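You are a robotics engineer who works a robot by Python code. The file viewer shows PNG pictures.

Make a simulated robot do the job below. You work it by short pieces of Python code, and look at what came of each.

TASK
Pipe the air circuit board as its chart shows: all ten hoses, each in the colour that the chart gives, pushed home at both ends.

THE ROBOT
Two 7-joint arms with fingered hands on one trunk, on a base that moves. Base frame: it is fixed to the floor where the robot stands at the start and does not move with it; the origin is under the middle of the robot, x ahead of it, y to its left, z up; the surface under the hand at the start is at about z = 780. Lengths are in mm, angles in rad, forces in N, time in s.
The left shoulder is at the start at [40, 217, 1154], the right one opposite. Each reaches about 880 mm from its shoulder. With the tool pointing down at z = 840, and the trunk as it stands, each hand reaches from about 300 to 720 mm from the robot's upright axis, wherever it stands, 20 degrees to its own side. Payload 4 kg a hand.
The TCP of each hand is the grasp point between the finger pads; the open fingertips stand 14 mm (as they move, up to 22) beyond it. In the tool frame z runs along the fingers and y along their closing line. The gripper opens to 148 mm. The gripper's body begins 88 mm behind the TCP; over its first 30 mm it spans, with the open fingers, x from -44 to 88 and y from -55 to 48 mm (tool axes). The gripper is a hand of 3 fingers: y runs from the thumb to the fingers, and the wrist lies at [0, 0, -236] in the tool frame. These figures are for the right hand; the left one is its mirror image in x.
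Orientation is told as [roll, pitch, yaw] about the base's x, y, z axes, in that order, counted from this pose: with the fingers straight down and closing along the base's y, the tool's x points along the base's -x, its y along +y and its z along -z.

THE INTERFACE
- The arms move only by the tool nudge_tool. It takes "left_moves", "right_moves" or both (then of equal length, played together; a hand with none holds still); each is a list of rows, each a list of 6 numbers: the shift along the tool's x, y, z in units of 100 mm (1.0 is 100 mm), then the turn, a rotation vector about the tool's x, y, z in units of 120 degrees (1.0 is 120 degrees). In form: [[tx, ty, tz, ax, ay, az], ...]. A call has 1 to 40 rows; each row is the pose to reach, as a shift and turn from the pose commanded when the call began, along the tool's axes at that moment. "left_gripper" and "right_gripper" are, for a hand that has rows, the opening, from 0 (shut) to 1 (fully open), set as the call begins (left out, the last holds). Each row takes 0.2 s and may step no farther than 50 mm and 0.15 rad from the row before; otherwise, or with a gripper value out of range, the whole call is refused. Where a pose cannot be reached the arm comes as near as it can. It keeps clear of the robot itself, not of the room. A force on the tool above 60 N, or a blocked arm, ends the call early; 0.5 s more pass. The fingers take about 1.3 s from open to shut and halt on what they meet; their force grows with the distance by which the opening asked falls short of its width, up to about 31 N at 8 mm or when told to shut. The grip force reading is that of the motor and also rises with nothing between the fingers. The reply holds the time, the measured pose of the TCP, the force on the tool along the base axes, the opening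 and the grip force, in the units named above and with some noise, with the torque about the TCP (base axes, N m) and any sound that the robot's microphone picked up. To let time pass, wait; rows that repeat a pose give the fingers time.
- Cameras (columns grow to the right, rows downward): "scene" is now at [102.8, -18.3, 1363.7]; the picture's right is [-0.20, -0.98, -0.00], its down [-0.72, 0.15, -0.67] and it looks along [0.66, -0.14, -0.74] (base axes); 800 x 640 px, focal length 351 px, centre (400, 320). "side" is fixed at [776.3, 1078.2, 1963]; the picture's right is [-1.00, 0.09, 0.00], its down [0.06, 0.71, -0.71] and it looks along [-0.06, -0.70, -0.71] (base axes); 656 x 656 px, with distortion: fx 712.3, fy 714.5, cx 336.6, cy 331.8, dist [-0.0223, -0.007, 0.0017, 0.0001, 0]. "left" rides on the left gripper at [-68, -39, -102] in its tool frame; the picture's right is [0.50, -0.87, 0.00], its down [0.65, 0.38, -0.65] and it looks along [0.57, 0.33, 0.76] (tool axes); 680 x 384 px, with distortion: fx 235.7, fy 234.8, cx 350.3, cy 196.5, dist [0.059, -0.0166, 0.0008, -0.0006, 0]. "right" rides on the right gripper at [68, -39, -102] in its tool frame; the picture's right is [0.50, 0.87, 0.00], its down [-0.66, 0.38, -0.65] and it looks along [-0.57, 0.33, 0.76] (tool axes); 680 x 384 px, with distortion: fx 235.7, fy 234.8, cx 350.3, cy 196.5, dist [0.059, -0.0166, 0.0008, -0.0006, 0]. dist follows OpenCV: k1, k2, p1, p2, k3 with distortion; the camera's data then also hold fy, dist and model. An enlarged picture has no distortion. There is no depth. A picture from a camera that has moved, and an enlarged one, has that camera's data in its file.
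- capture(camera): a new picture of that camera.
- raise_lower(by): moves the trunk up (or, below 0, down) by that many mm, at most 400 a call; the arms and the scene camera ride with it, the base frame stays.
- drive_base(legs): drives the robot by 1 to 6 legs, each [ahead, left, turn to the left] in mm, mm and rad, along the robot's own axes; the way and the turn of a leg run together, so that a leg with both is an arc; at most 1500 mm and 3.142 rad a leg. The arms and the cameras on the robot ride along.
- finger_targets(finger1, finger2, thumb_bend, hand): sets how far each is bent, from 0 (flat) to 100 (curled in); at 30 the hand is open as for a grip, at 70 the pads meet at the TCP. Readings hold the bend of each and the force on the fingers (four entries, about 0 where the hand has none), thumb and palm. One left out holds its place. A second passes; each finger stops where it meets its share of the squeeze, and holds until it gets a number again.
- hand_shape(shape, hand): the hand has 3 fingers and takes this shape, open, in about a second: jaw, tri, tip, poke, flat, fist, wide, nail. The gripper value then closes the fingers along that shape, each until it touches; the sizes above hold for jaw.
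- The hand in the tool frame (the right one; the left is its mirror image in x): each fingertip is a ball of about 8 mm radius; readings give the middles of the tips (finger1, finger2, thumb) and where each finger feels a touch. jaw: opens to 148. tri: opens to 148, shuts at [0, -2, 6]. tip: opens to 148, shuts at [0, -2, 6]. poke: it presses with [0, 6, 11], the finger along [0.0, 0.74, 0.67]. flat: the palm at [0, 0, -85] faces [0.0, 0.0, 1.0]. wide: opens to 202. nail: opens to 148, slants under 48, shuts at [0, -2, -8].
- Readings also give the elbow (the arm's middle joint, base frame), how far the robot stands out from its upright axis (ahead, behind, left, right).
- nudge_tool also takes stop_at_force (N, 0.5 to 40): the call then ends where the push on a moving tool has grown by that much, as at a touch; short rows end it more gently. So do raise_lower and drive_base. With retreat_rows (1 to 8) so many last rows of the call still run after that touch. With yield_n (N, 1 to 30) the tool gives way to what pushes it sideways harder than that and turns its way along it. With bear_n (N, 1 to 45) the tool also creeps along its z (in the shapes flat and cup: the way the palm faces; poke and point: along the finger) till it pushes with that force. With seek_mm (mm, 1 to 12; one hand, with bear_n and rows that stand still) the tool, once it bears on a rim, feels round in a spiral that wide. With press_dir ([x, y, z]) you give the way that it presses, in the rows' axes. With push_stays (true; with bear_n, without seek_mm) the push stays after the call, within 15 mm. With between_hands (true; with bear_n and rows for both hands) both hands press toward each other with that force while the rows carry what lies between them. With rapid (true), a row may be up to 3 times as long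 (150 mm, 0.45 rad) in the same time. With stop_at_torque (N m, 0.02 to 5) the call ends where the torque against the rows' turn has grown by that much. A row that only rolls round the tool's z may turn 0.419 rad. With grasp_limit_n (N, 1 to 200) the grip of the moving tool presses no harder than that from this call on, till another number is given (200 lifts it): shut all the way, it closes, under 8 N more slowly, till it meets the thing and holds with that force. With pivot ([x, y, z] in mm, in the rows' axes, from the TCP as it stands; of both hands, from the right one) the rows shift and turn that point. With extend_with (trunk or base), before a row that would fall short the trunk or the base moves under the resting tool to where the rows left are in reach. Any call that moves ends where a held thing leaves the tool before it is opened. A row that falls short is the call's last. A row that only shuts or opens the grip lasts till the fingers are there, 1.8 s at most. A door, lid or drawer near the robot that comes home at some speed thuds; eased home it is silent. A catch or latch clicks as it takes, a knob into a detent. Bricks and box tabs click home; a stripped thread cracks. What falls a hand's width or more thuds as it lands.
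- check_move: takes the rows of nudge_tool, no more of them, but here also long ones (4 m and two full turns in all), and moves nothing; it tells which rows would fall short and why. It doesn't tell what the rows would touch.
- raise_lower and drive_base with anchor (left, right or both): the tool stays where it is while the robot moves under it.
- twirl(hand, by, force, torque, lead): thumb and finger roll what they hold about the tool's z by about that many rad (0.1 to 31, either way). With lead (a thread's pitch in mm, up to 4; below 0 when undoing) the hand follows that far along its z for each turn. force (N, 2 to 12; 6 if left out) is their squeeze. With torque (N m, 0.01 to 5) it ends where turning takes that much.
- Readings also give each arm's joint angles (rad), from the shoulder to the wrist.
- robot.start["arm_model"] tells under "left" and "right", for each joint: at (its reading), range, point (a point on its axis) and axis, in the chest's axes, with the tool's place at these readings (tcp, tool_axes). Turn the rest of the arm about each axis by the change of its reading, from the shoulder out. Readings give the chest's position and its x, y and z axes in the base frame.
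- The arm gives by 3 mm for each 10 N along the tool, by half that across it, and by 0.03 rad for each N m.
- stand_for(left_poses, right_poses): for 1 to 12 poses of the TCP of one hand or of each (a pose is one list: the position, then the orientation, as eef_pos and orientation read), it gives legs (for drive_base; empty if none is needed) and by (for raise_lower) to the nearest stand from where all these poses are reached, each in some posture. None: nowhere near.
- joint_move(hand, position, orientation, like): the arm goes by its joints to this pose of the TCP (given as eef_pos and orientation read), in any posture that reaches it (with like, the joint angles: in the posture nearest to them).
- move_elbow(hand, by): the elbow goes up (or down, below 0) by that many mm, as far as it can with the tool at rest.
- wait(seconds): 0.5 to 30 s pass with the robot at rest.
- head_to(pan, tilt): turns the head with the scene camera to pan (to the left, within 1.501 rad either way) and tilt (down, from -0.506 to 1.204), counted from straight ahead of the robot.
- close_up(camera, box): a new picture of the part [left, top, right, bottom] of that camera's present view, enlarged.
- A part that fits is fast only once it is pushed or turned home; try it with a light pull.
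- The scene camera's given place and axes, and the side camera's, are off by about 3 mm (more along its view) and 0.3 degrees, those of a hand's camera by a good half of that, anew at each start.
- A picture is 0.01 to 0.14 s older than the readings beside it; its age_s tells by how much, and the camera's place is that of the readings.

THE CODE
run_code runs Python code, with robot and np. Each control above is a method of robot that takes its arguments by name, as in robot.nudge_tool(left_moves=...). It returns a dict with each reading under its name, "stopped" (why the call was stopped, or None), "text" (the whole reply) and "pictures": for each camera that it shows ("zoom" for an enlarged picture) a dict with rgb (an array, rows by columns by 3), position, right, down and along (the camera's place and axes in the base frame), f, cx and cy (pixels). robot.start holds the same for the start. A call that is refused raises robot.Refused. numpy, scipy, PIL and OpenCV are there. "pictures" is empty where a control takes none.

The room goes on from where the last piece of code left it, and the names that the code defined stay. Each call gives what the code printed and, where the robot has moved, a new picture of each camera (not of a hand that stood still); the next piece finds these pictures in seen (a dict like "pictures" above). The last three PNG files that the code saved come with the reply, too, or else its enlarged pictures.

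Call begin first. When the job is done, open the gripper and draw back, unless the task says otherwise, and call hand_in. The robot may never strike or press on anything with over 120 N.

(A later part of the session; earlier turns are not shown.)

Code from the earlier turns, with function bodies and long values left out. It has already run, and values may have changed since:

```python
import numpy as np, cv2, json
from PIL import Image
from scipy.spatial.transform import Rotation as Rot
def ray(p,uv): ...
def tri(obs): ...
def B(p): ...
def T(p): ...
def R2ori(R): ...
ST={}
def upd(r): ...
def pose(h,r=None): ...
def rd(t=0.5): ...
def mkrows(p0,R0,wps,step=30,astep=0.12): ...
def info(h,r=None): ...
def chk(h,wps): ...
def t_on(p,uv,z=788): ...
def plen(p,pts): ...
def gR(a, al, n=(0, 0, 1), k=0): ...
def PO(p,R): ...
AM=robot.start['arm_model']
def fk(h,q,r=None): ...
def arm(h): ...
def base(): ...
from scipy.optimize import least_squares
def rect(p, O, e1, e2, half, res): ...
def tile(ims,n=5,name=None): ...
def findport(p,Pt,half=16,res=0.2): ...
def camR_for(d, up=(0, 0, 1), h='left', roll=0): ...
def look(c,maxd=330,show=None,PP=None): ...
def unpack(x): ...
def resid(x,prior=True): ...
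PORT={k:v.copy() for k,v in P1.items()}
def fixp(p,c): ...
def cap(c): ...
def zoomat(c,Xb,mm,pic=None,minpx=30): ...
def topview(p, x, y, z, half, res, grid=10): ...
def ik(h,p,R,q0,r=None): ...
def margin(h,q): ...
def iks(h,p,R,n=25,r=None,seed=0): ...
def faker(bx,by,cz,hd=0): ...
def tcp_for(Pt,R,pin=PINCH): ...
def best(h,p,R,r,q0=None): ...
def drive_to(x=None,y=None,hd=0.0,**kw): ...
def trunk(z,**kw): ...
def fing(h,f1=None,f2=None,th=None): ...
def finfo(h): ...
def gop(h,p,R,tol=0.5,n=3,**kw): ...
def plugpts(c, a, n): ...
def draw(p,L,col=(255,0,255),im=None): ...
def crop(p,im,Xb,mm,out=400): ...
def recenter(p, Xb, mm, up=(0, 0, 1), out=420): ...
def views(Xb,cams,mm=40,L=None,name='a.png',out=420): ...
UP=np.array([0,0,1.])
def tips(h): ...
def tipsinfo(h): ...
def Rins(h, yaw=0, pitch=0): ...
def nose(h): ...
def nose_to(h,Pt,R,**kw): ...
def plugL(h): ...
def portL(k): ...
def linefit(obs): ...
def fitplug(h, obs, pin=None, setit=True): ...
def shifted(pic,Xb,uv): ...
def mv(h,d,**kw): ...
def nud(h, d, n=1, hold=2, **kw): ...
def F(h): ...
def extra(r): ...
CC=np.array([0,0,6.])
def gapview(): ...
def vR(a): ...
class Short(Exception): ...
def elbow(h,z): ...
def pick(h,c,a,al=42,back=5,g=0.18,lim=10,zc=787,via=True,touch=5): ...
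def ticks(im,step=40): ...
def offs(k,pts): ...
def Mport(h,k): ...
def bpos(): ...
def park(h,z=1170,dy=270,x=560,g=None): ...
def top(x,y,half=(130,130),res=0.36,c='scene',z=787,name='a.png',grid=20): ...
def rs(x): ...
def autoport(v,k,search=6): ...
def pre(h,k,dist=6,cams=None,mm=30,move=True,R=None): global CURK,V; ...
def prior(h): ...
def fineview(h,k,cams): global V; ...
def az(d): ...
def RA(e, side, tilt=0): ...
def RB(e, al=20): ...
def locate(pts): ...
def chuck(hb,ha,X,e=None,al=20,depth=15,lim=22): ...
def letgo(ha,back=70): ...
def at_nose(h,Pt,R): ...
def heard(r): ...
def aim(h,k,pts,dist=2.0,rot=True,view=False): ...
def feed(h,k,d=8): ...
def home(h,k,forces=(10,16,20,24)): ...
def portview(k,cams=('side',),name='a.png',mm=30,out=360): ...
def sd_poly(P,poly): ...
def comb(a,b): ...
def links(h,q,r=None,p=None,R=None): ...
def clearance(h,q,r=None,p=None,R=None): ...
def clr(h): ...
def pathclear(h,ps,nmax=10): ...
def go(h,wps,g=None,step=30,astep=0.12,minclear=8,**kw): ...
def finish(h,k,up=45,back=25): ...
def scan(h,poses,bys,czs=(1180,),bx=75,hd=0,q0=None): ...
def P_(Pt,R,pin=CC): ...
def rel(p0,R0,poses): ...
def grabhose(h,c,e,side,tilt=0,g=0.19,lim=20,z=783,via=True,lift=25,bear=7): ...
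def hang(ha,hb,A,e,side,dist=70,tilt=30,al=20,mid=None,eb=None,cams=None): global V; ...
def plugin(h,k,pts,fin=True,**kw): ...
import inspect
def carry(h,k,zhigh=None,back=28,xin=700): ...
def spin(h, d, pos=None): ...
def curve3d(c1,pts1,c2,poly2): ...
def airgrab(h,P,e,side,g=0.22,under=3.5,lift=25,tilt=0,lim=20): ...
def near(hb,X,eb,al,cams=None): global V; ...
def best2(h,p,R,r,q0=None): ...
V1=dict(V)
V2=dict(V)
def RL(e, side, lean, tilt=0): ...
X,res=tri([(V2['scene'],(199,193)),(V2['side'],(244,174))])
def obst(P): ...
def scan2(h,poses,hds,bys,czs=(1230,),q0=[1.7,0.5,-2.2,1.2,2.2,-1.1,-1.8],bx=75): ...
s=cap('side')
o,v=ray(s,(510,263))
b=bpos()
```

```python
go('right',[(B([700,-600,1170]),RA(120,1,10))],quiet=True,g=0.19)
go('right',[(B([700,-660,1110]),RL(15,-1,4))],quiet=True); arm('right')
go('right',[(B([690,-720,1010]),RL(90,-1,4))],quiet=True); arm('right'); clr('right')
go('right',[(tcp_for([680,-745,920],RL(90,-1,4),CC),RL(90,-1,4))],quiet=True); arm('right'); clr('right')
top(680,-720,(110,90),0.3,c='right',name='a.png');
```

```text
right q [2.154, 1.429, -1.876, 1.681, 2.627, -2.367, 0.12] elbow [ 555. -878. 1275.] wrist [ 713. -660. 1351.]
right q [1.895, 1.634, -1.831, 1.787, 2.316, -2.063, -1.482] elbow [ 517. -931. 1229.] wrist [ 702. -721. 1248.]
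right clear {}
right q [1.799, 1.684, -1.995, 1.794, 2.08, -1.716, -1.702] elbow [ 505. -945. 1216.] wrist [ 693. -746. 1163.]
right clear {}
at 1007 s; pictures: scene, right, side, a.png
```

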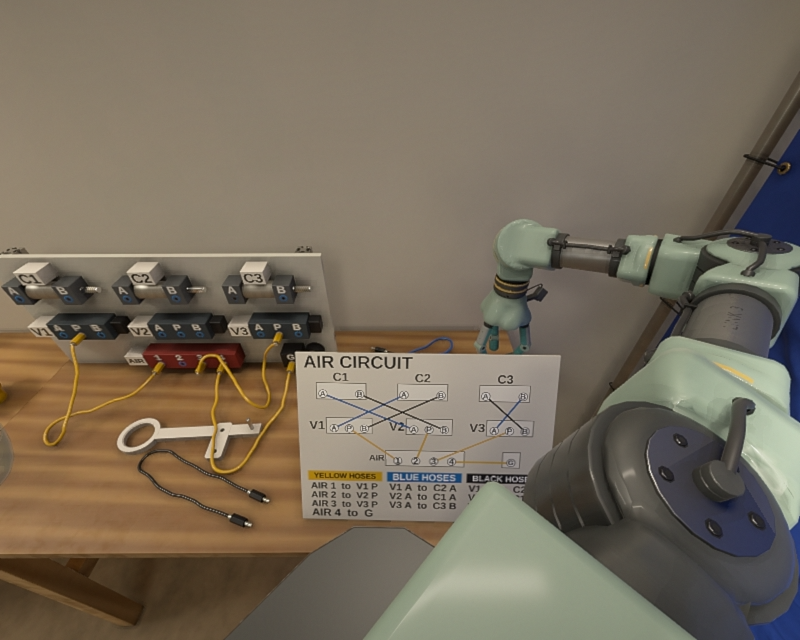

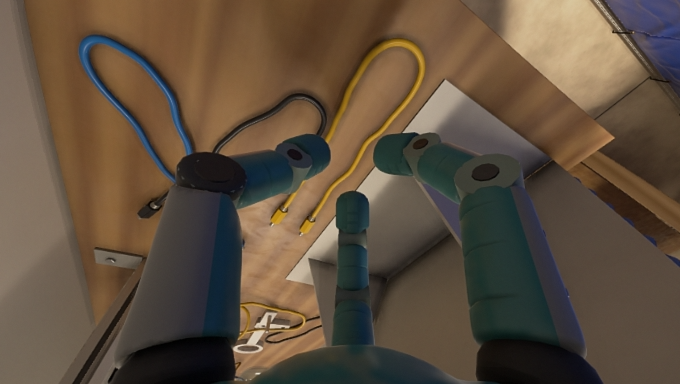

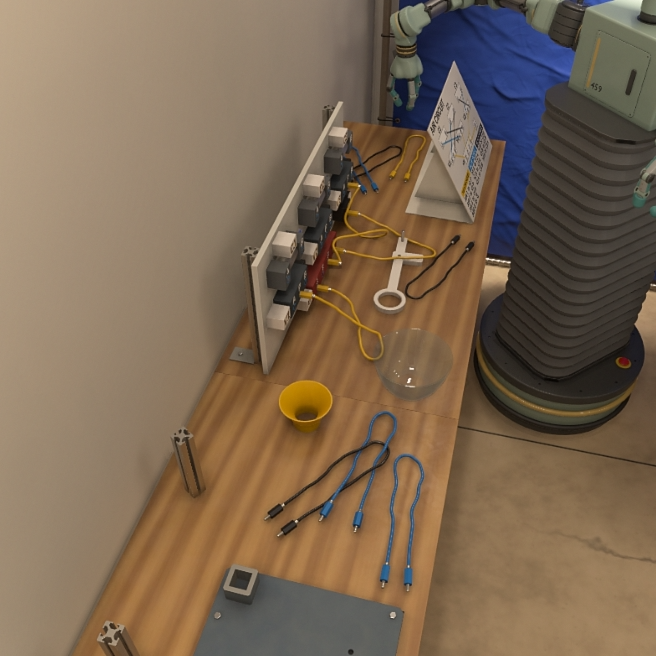

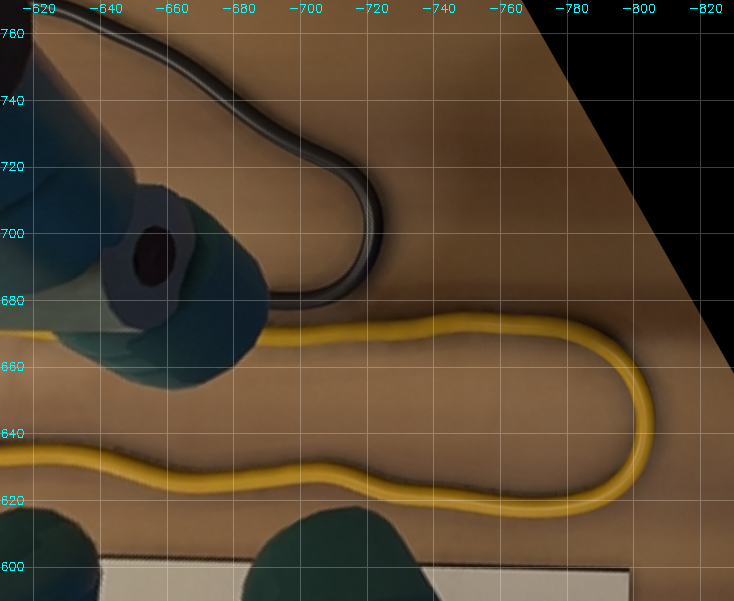

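```python
def grabhose(h,c,e,side,tilt=0,g=0.19,lim=20,z=783,via=True,lift=25,bear=7,lean=0):
    R=RL(e,side,lean,tilt); P=np.array([c[0],c[1],0.])
    if via: go(h,[(tcp_for(P+[0,0,z+130],R,CC),R),(tcp_for(P+[0,0,z+32],R,CC),R)],g=g,quiet=True)
    gop(h,tcp_for(P+[0,0,z+22],R,CC),R,g=g,tol=1.0,n=2); clr(h)
    r=go(h,[(tcp_for(P+[0,0,z-6],R,CC),R)],step=1.5,stop_at_force=5,quiet=True)
    pd=[float(x) for x in pose(h)[1].T@(-UP)]
    r=nud(h,[0,0,0],hold=4,bear_n=bear,press_dir=pd)
    t=np.array(tips(h)); print('down: tips',t.round(1).tolist(),'F',F(h).round(1),r[h+'_finger forces'])
    r=nud(h,[0,0,0],hold=8,**{h+'_gripper':0.0},grasp_limit_n=lim,bear_n=bear,press_dir=pd); print('shut z',np.array(tips(h))[:,2].round(1),F(h).round(1)); clr(h)
    r=nud(h,[0,0,lift],n=5,hold=1); print('tips',r[h+'_fingertips'],'w',r[h+'_gripper_width'],r['stopped'])
R=RL(90,-1,3)
elbow('right',1290)
go('right',[(tcp_for([673,-741,860],R,CC),R)],quiet=True); arm('right'); clr('right')
go('right',[(tcp_for([671,-741,815],R,CC),R)],quiet=True,step=15); arm('right'); clr('right')
```

```text
right q [0.222, 1.763, -0.665, 1.796, 2.112, -1.356, -1.864] elbow [ 517. -925. 1287.] wrist [ 693. -745. 1165.]
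right q [0.183, 1.665, -0.723, 1.785, 1.946, -1.246, -1.848] elbow [ 525. -922. 1250.] wrist [ 683. -742. 1105.]
right clear {'chart': (67, 'body')}
right q [0.155, 1.574, -0.749, 1.724, 1.848, -1.183, -1.868] elbow [ 529. -918. 1215.] wrist [ 681. -744. 1059.]
right clear {'chart': (50, 'fore')}
at 1013 s; pictures: scene, right, side
```

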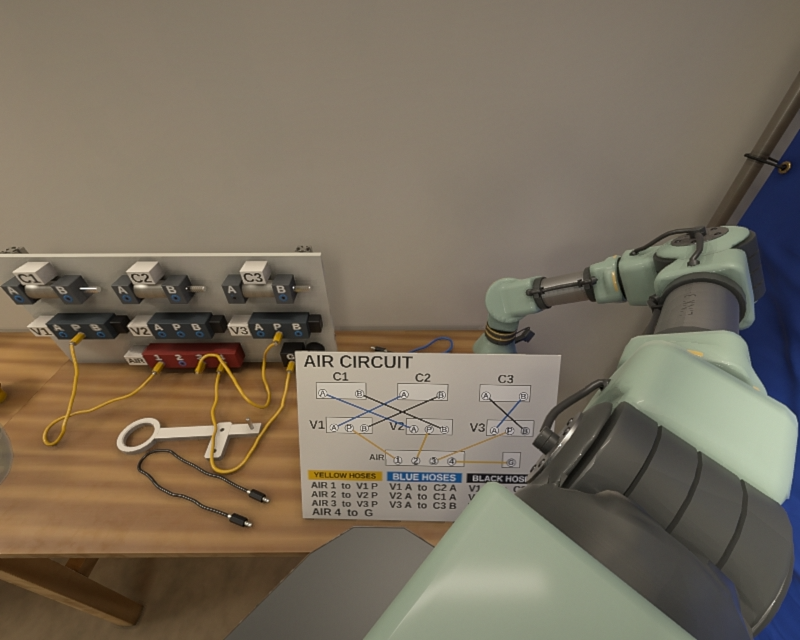

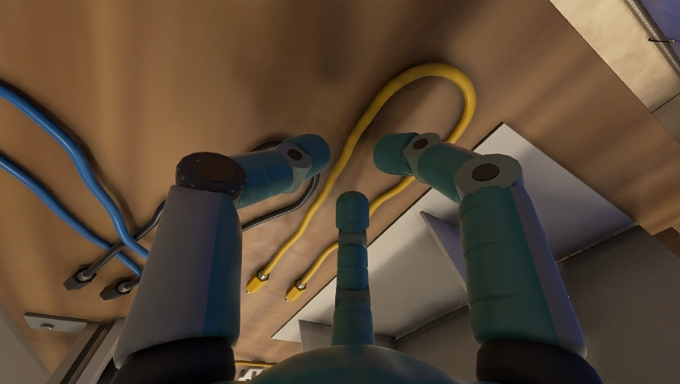

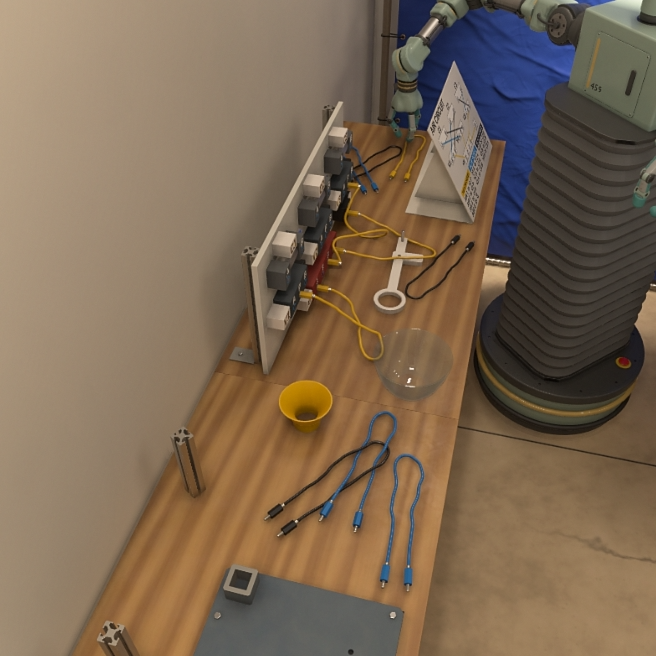

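```python
elbow('right',1255); clr('right')
grabhose('right',(671,-741),90,-1,via=False,lean=3)
R=RL(90,-1,3); go('right',[(tcp_for([690,-735,900],R,CC),R)],quiet=True,step=15); clr('right')
V=views(B([670,-700,850]),['right','side'],130,out=450)
```

```text
right q [0.155, 1.574, -0.749, 1.724, 1.848, -1.183, -1.866] elbow [ 528. -918. 1215.] wrist [ 681. -744. 1059.]
right clear {'chart': (49, 'fore')}
right clear {'chart': (41, 'fore')}
Traceback (most recent call last):
  File "code138", line 2, in <module>
    grabhose('right',(671,-741),90,-1,via=False,lean=3)
    ~~~~~~~~^^^^^^^^^^^^^^^^^^^^^^^^^^^^^^^^^^^^^^^^^^^
  File "code137", line 5, in grabhose
    r=go(h,[(tcp_for(P+[0,0,z-6],R,CC),R)],step=1.5,stop_at_force=5,quiet=True)
  File "code77", line 40, in go
    if bad: raise Short('too near: %s of %d'%(bad,len(ps)))
            ^^^^^^^^^^^^^^^^^^^^^^^^^^^^^^^^^^^^^^^^^^^^^^^
Short: too near: {'chart': (24, 'fore', 0)} of 1
at 1015 s; pictures: scene, right, side
```

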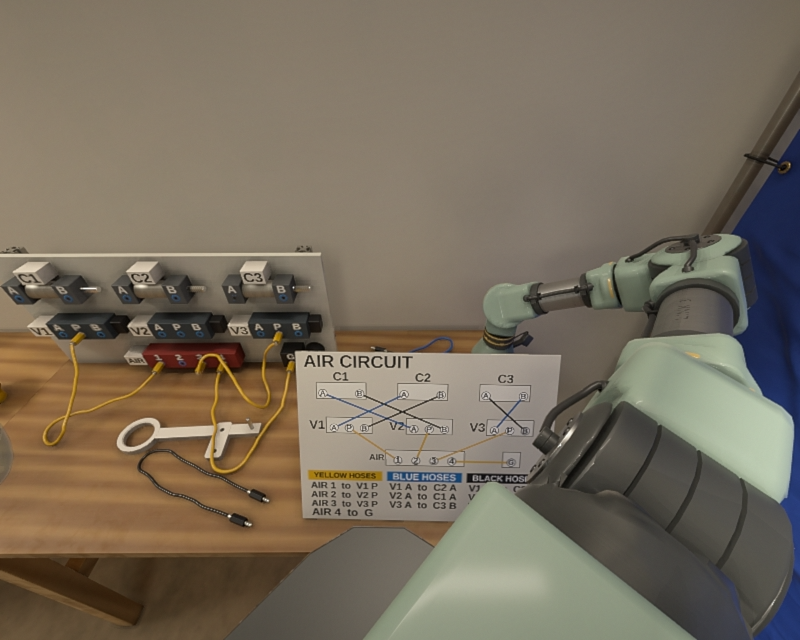

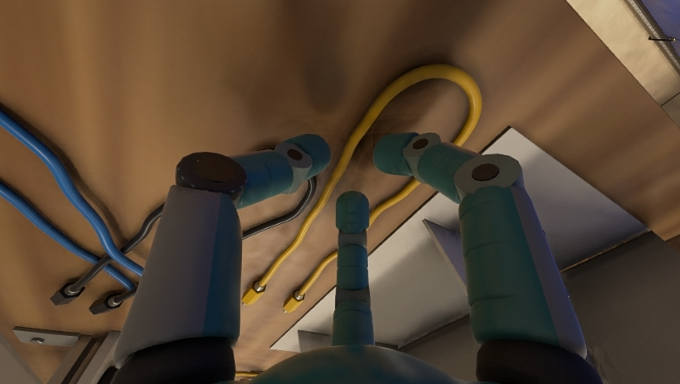

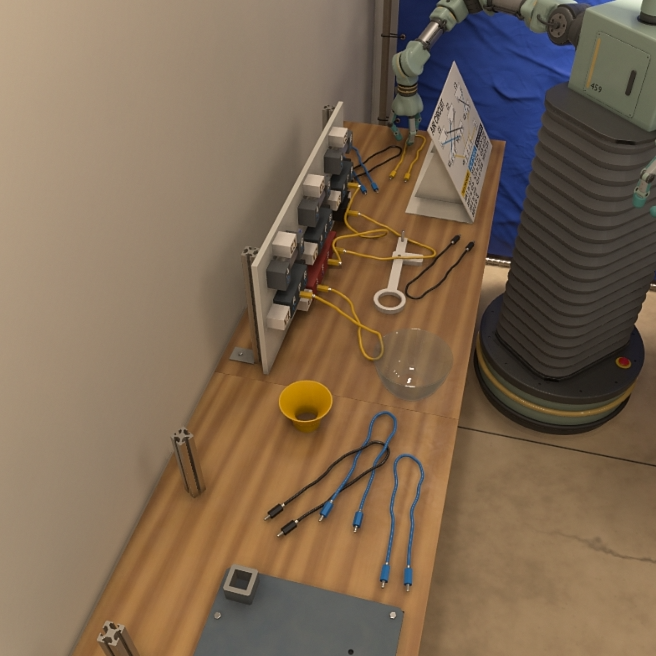

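```python
grabhose('right',(671,-741),90,-1,via=False,lean=6)
R=RL(90,-1,6); go('right',[(tcp_for([690,-735,900],R,CC),R)],quiet=True,step=15); clr('right')
V=views(B([670,-700,850]),['right','side'],130,out=450)
```

```text
right clear {'chart': (45, 'fore')}
down: tips [[661.5, -757.5, 791.9], [660.1, -721.4, 792.1], [692.6, -739.2, 788.6]] F [ 0.2 -0.9  4.7] [0.0, 0.0, 0.0, 0.1, 6.0, 0.0]
shut z [790.9 792.5 791.3] [-0.7  0.   7.7]
right clear {'chart': (35, 'fore')}
tips [[4.1, 2.2, 6.0], [-3.7, 1.6, 4.9], [0.0, -3.5, 5.2]] w 0.2 None
right clear {}
at 1028 s; pictures: scene, right, side, a.png
```

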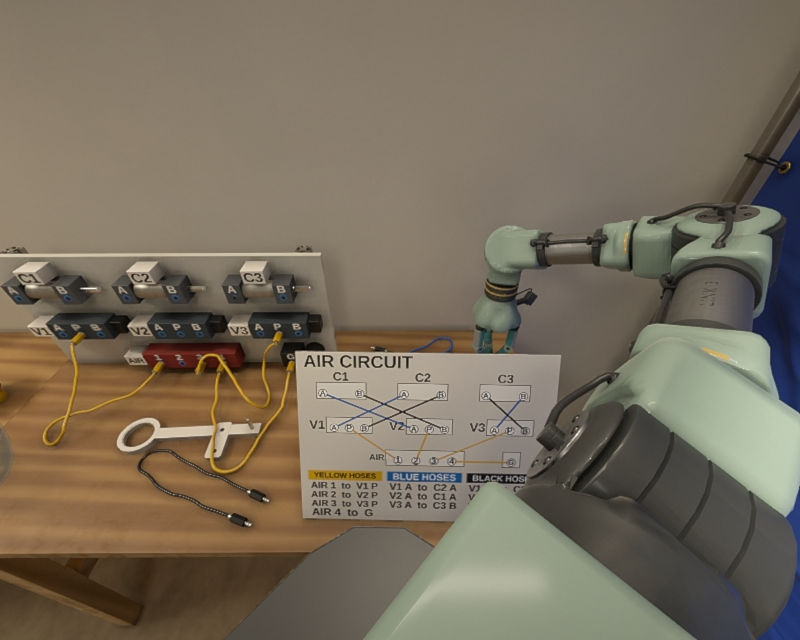

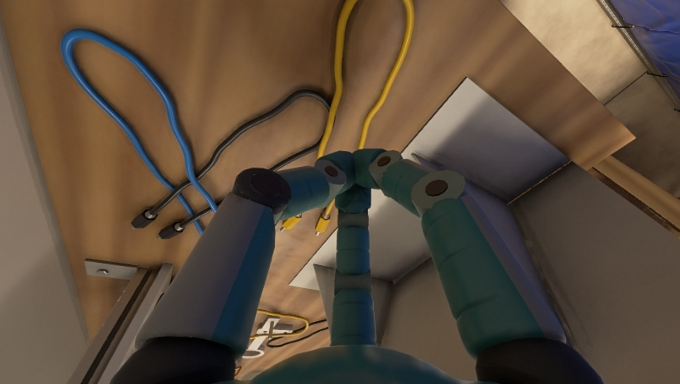

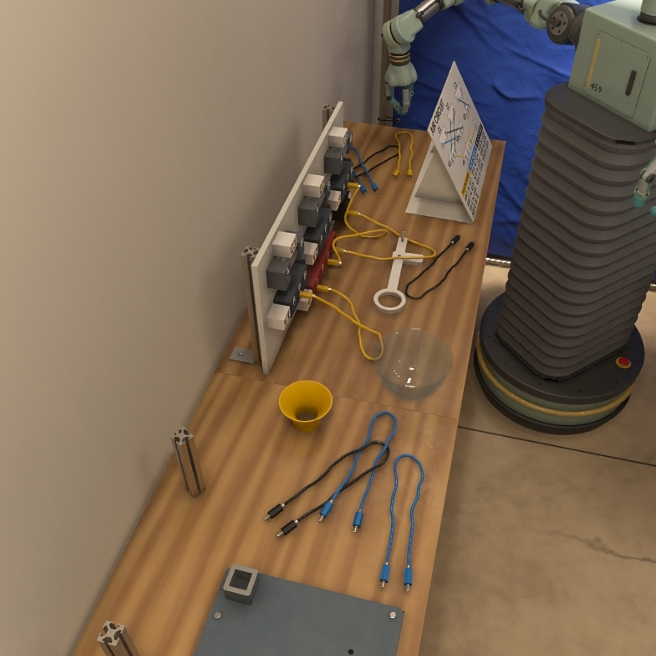

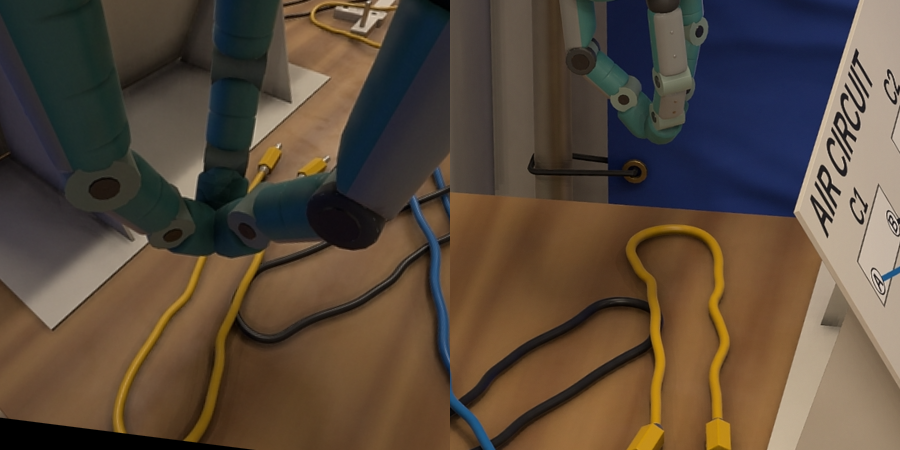

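```python
nud('right',[0,0,0],hold=3,right_gripper=0.3)
R=RL(90,-1,0); go('right',[(tcp_for([700,-715,890],R,CC),R)],quiet=True,step=15)
top(700,-700,(110,130),0.33,c='right',name='a.png');top(700,-700,(110,130),0.33,c='side',name='b.png');
```

```text
at 1030 s; pictures: scene, right, side, a.png, b.png
```

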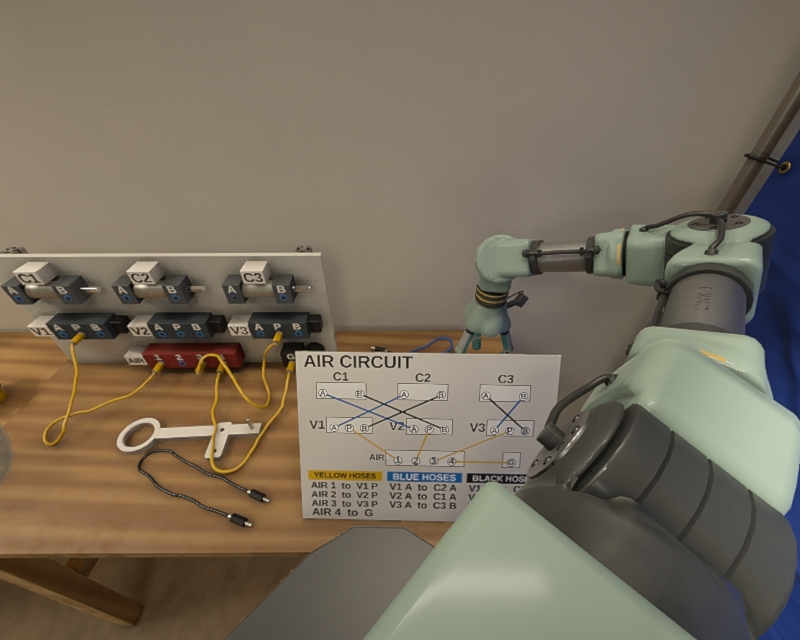

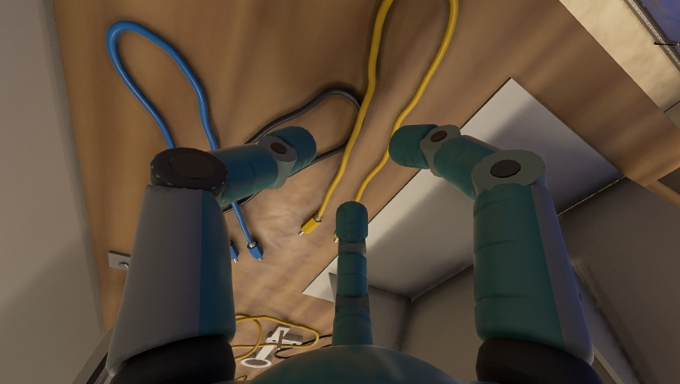

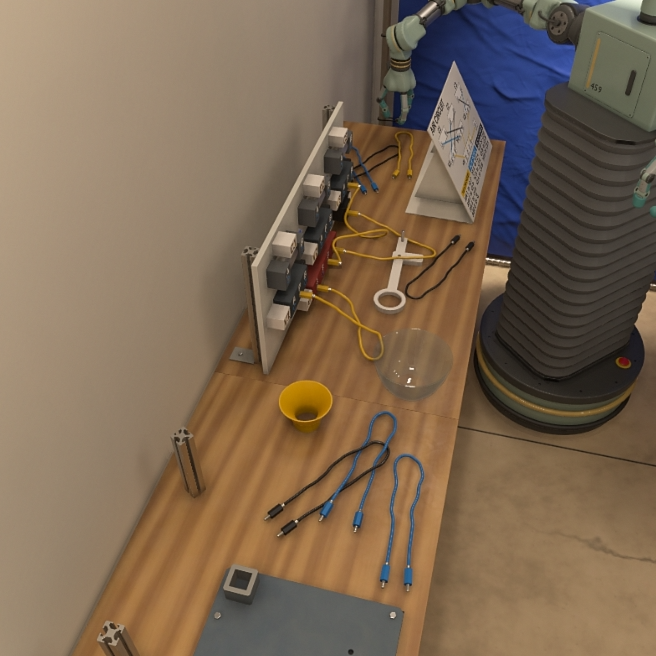

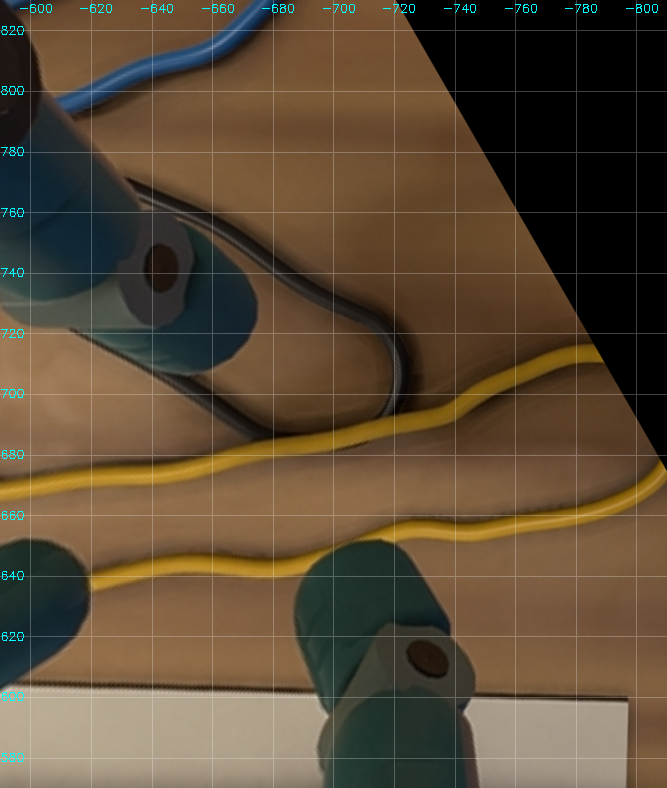

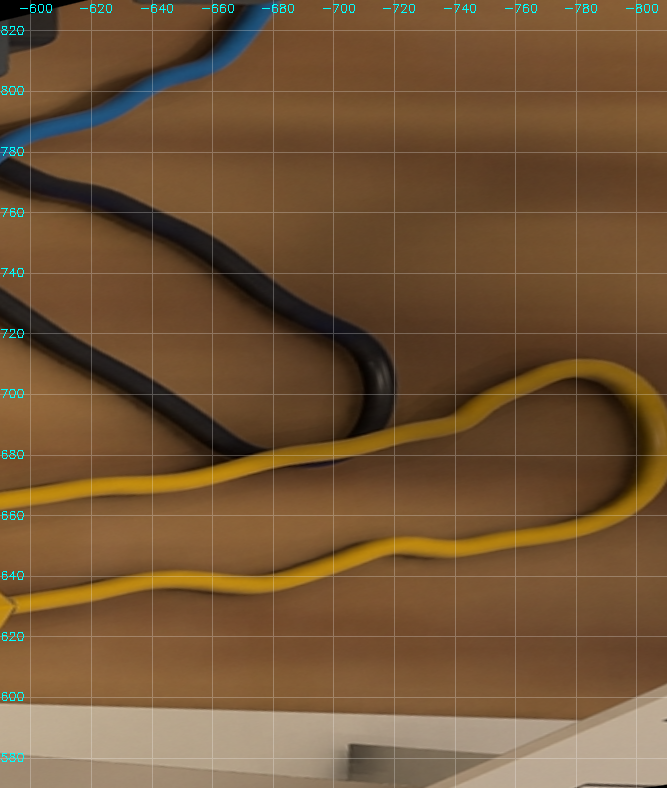

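```python
grabhose('right',(701,-750),108,-1,via=True,lean=0,lift=40)
V=views(B([700,-730,820]),['right','side'],80,out=450)
```

```text
right clear {'chart': (48, 'fore')}
down: tips [[696.9, -770.6, 788.2], [684.4, -734.5, 789.0], [722.5, -742.2, 788.8]] F [-0.1 -0.2  5.4] [0.8, 1.2, 0.0, 0.1, 0.7, 0.1]
shut z [788.4 788.4 789.1] [-0.7  0.7  7.8]
right clear {'chart': (39, 'fore')}
tips [[6.5, 2.5, 5.6], [-7.1, 4.2, 4.9], [-0.3, -7.1, 6.7]] w 0.0 None
at 1043 s; pictures: scene, right, side, a.png
```

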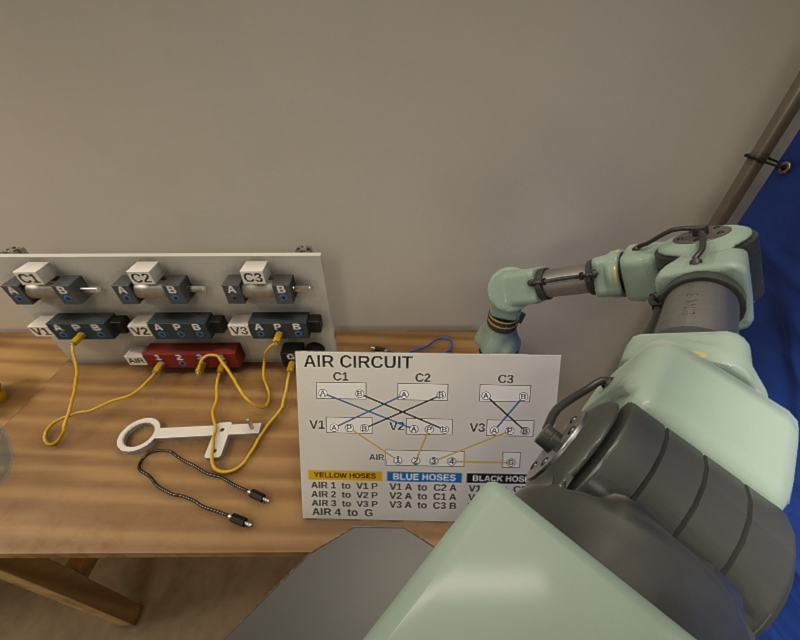

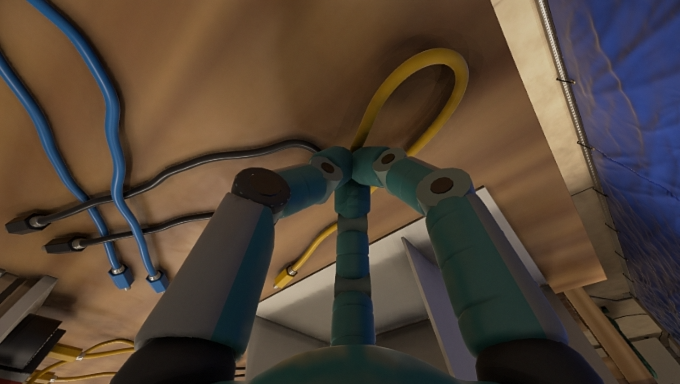

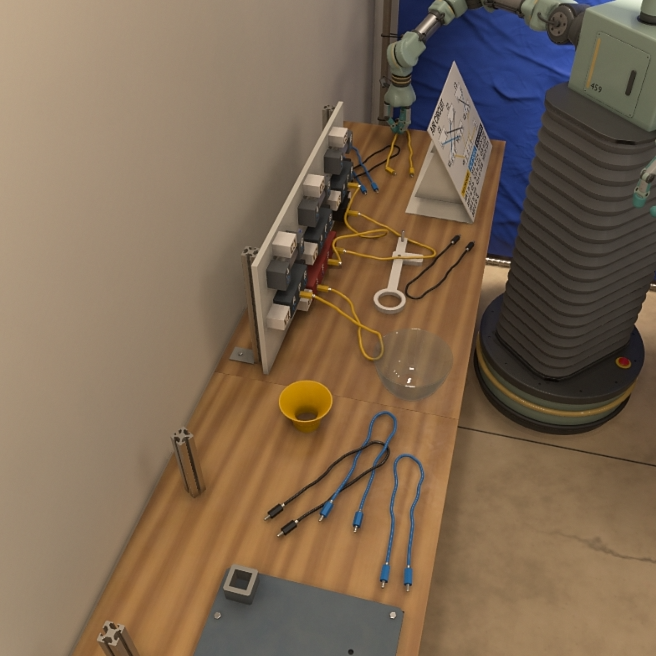

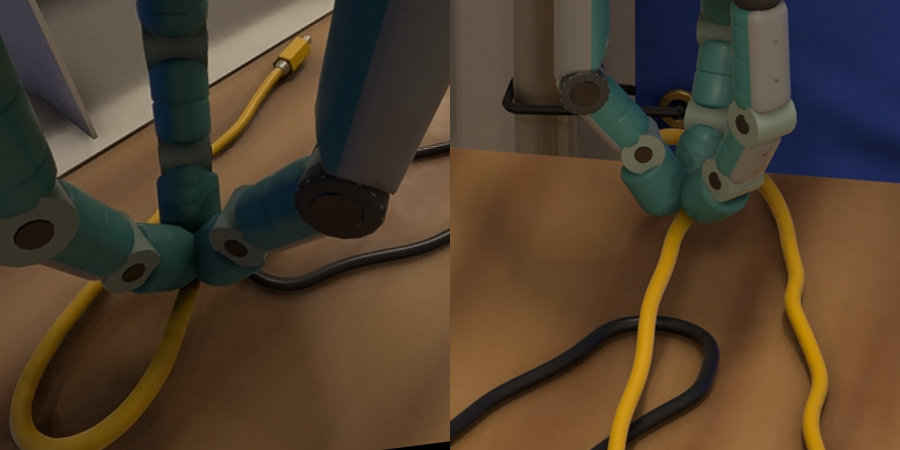

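```python
go('right',[(B([705,-720,950]),RA(100,-1)),(B([700,-650,1100]),RA(90,-1,15)),(B([690,-600,1200]),RA(80,-1,30))],step=12,quiet=True); arm('right'); rd(1)
V=views(B([690,-620,1000]),['right','side','scene'],250,out=400)
```

```text
right q [0.356, 1.803, -0.007, 1.796, 2.545, -1.634, -1.442] elbow [ 503. -930. 1320.] wrist [ 664. -719. 1408.]
at 1053 s; pictures: scene, right, side, a.png
```

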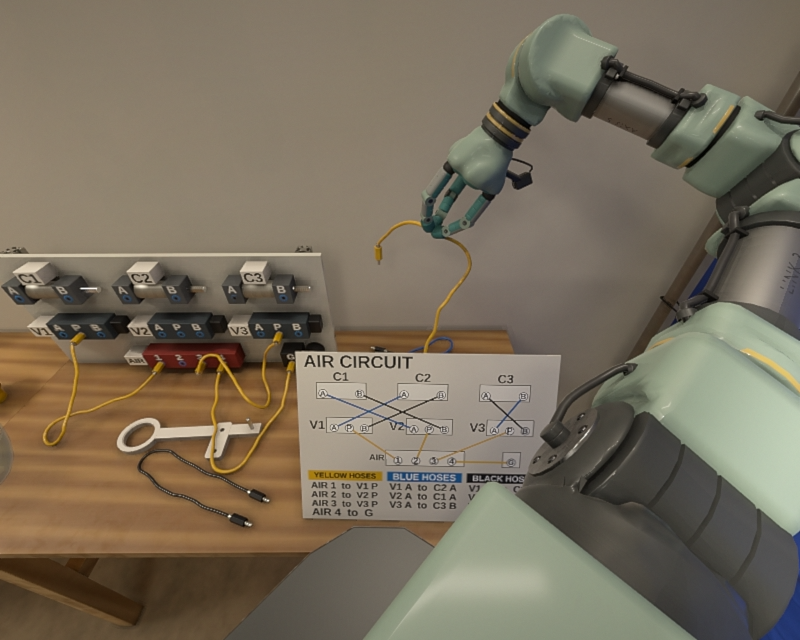

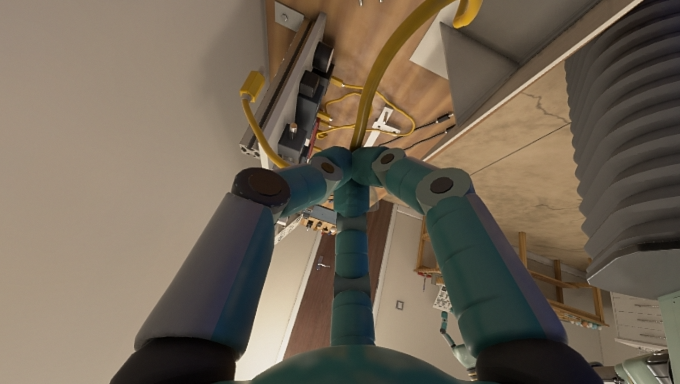

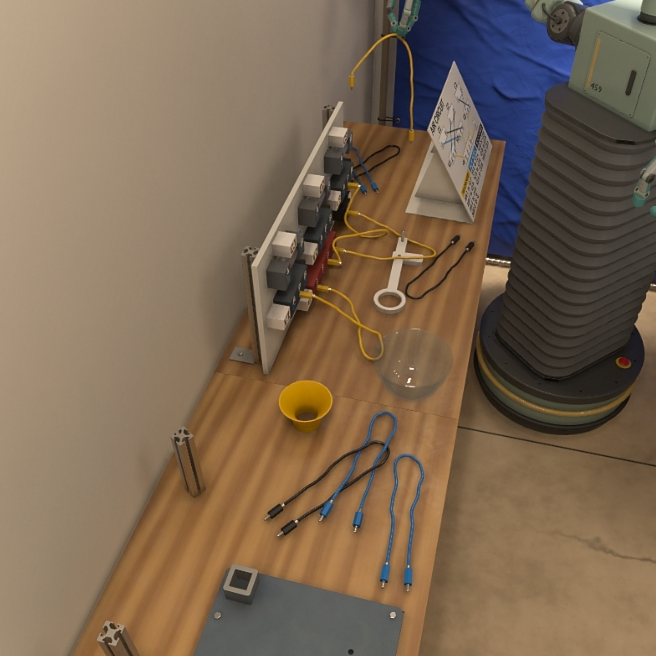

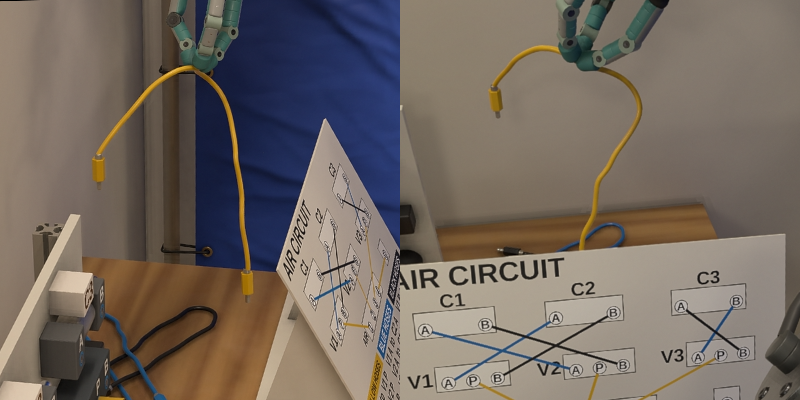

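```python
trunk(ST['r']['chest position'][2]+70)
z=T(pose('right')[0])[2]
go('right',[(B([700,-560,z]),RA(115,-1,30)),(B([690,-300,z]),RA(125,-1,30)),(B([540,-230,z]),RA(128,-1,30))],step=14,astep=0.06,quiet=True); arm('right'); rd(1)
V=views(B([540,-230,1080]),['side','scene'],250,out=400)
scan2('right',[(B([570,-160,1090]),RA(128,-1,30))],(0.3,0.5),(-100,-200),czs=(1200,))
scan2('left',[P_([560,-20,990],RB(95,38)),P_(PORT['A2']-[28,0,0],gR([1,0,0],25))],(0.3,0.5),(-100,-200),czs=(1200,),q0=[1.8,0.6,-1.9,1.8,2.1,-1.0,-0.3])
```

```text
right q [-1.086, 2.548, 1.318, 1.389, 2.719, -1.497, -1.836] elbow [ 577. -598. 1443.] wrist [ 607. -322. 1481.]
0.3 -100 1200 0.000 m0.13 q [ 1.6  0.9 -1.3  1.7  2.7 -2.  -2. ] el [ 494. -476. 1216.] board (70, 'cam')
0.3 -200 1200 0.000 m0.24 q [ 1.5  0.6 -1.2  1.6  2.6 -2.  -1.8] el [ 530. -488. 1193.] board (70, 'cam')
0.5 -100 1200 0.000 m0.12 q [ 1.7  1.2 -1.5  1.9  2.7 -1.8 -2. ] el [ 505. -488. 1231.] board (70, 'cam')
0.5 -200 1200 0.000 m0.24 q [ 1.6  1.  -1.2  1.8  2.6 -1.9 -1.8] el [ 554. -504. 1209.] board (70, 'cam')
0.3 -100 1200 0.000 m0.55 q [ 1.6  0.4 -1.7  1.6  2.3 -1.1 -0.4] el [ 351.  326. 1203.] board (143, 'body')
      0.000 m0.43 q [ 1.1  0.  -1.8  1.3  0.2 -1.2 -1.1] el [ 365.  198. 1032.] tool (35, 'body')
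0.3 -200 1200 0.000 m0.40 q [ 1.6  0.6 -1.6  1.5  2.5 -1.3 -0.6] el [ 311.  276. 1199.] board (143, 'body')
      0.000 m0.57 q [ 1.2  0.2 -2.   1.4  0.2 -1.1 -0.9] el [ 357.  169. 1071.] tool (35, 'body')
0.5 -100 1200 0.000 m0.50 q [ 1.5  0.1 -1.6  1.3  2.4 -1.3 -0.5] el [ 322.  294. 1182.] board (143, 'body')
      0.000 m0.22 q [ 0.9 -0.2 -1.6  1.1  0.1 -1.  -1.5] el [300. 163. 990.] tool (35, 'body')
0.5 -200 1200 0.000 m0.40 q [ 1.5  0.3 -1.5  1.3  2.5 -1.5 -0.6] el [ 291.  239. 1171.] board (143, 'body')
      0.000 m0.42 q [ 1.   0.  -1.7  1.2  0.1 -0.9 -1.4] el [ 292.  142. 1015.] tool (35, 'body')
at 1072 s; pictures: scene, right, left, side, a.png
```

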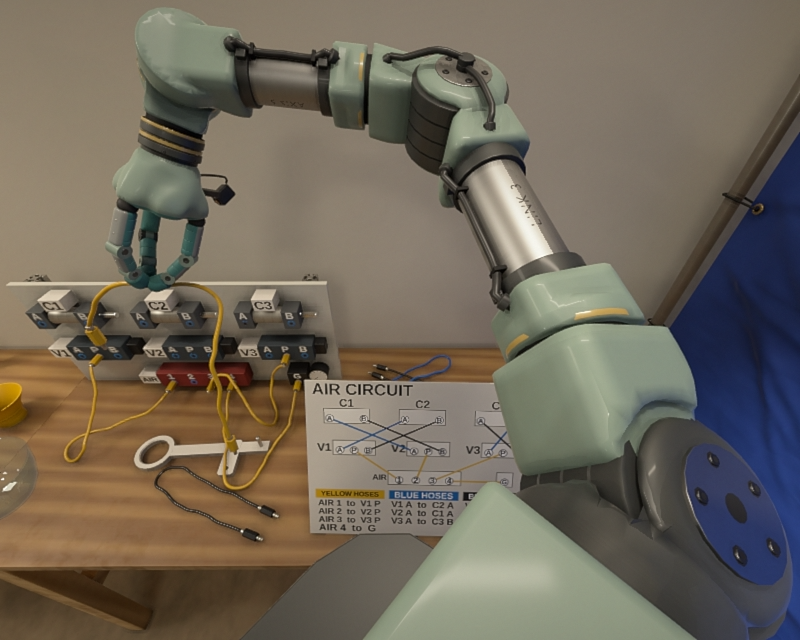

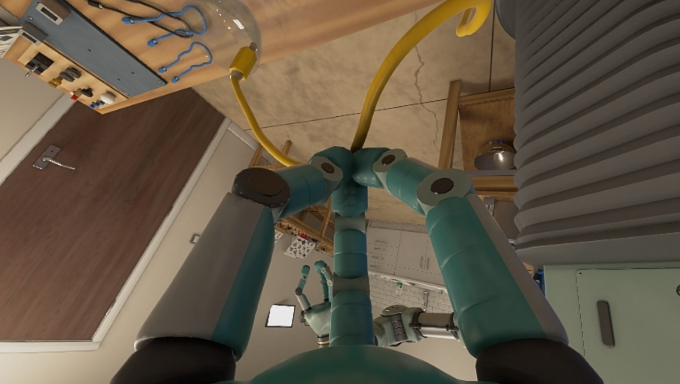

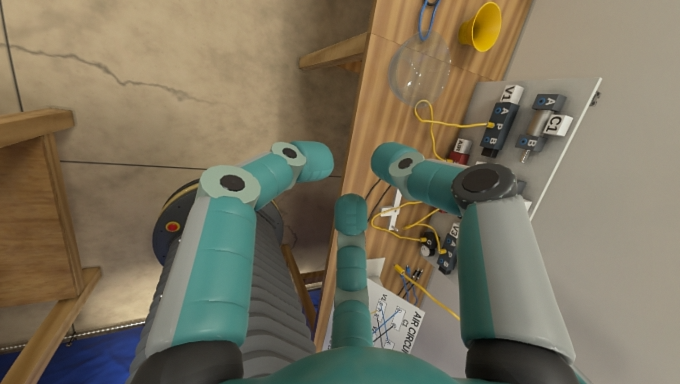

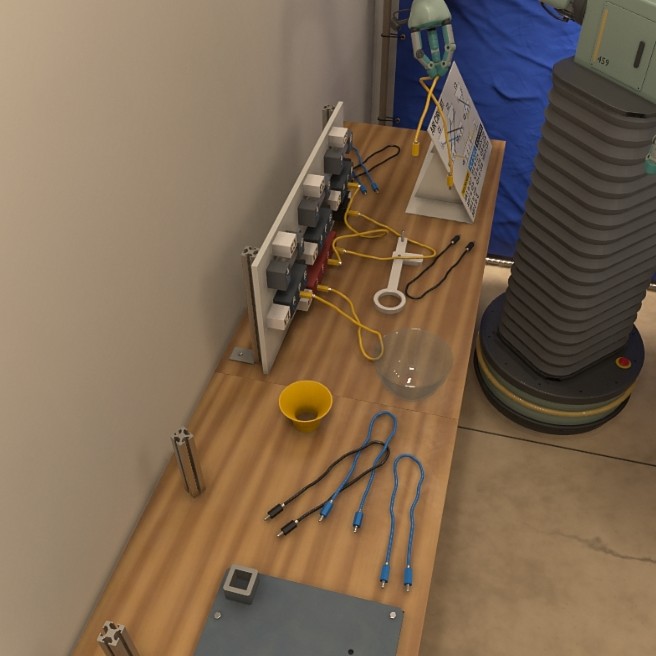

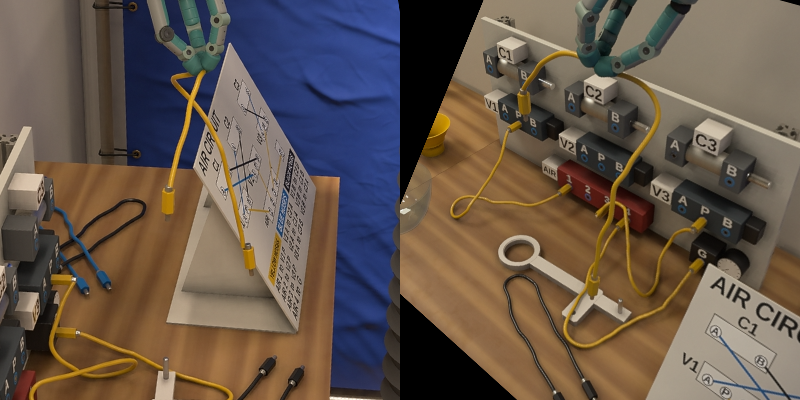

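```python
drive_to(66,-190,hd=0.8,anchor='right'); arm('right'); info('right')
e=ST['r']['right_elbow'][2]
elbow('right',e-90)
```

```text
base [  68.3 -310.7] 0.804 chest z 1300.0
right q [-0.81, 1.894, 1.244, 1.958, 2.806, -1.735, -1.716] elbow [ 571. -587. 1393.] wrist [ 611. -325. 1480.]
right T [ 543.  -231.2 1274.2] z [-0.31  0.39 -0.87] y [-0.79 -0.61  0.  ] F [-0.   0.3  0.1] w 0.0 gf 20.4 stop None
right q [-1.086, 1.881, 1.592, 1.957, 2.806, -1.855, -1.59] elbow [ 580. -579. 1368.] wrist [ 610. -325. 1481.]
at 1081 s; pictures: scene, left, side
```

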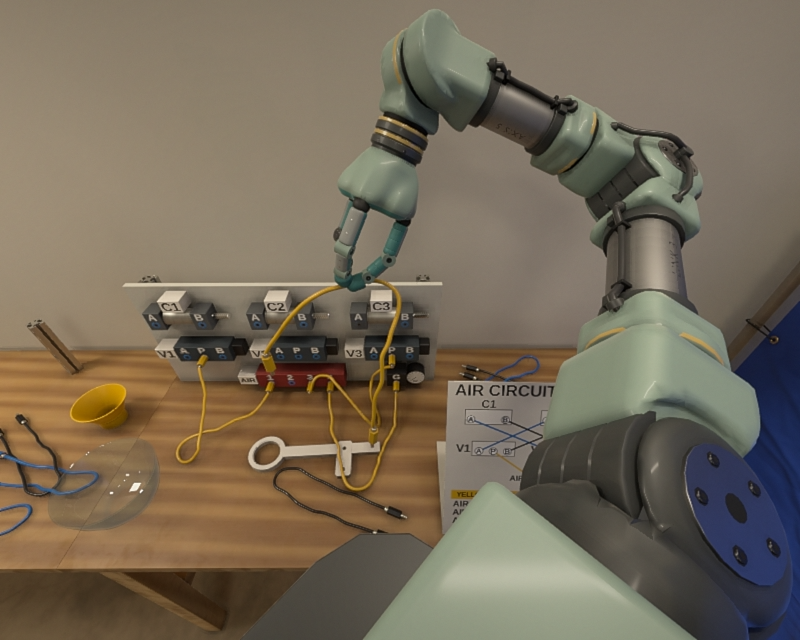

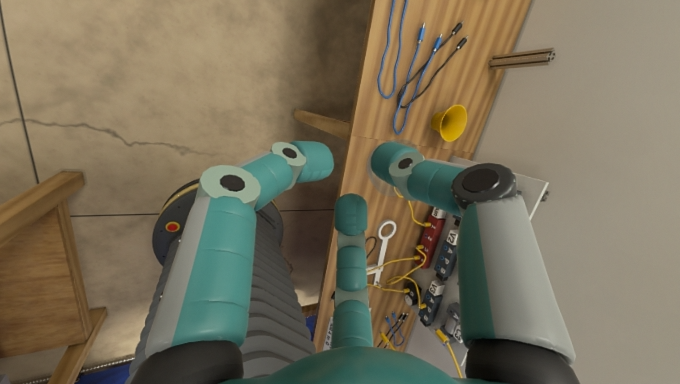

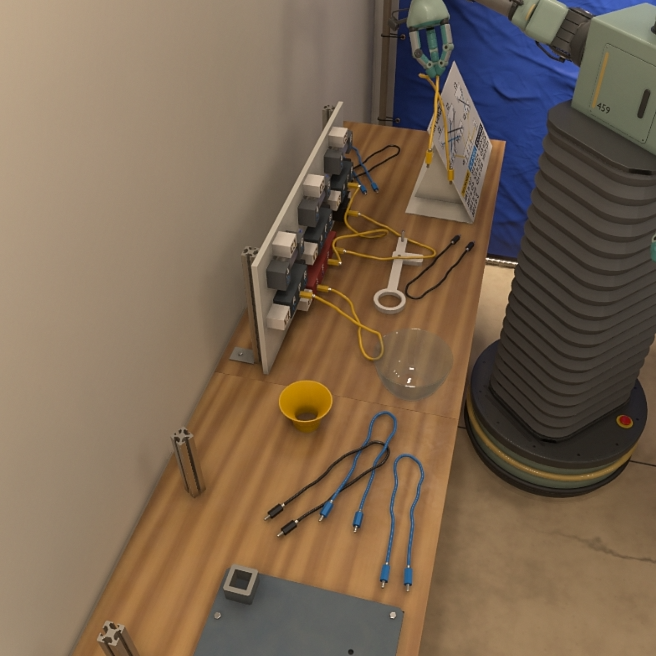

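```python
p=T(pose('right')[0]); go('right',[(B([555,-260,p[2]-40]),RA(115,-1,12))],step=10,astep=0.04,quiet=True); arm('right')
r=ST['r']; q=np.array(r['right_joint angles']); like=q.copy(); like[0]+=np.pi; like[1]=3.38-q[1]; like[2]-=np.pi
p,R=pose('right'); 
def ik(h,p,R,q0):
    rg=np.array(AM[h]['range'])
    f=lambda q:(lambda a:np.r_[(a[0]-p)/50,Rot.from_matrix(R.T@a[1]).as_rotvec()*4,0.01*(q-q0)])(fk(h,q))
    s=least_squares(f,np.clip(q0,rg[:,0]+.02,rg[:,1]-.02),bounds=(rg[:,0]+.01,rg[:,1]-.01)); return s.x,np.linalg.norm(s.fun[:6])
q2,e=ik('right',p,R,like); print(q2,e)
print([ (T(fk('right',q+(q2-q)*t)[0])-T(p)).round() for t in (0,.25,.5,.75,1)])
```

```text
right q [-0.808, 1.932, 1.225, 2.091, 2.663, -1.904, -1.283] elbow [ 572. -577. 1402.] wrist [ 571. -305. 1467.]
[ 2.31  1.21 -1.91  2.08  2.65 -1.9  -1.3 ] 5.592883081701668e-06
[array([-5., -2.,  4.]), array([ 28., -79.,   1.]), array([ 20., -70., -30.]), array([ -3., -13., -32.]), array([-0., -0., -0.])]
at 1088 s; pictures: scene, right, side
```

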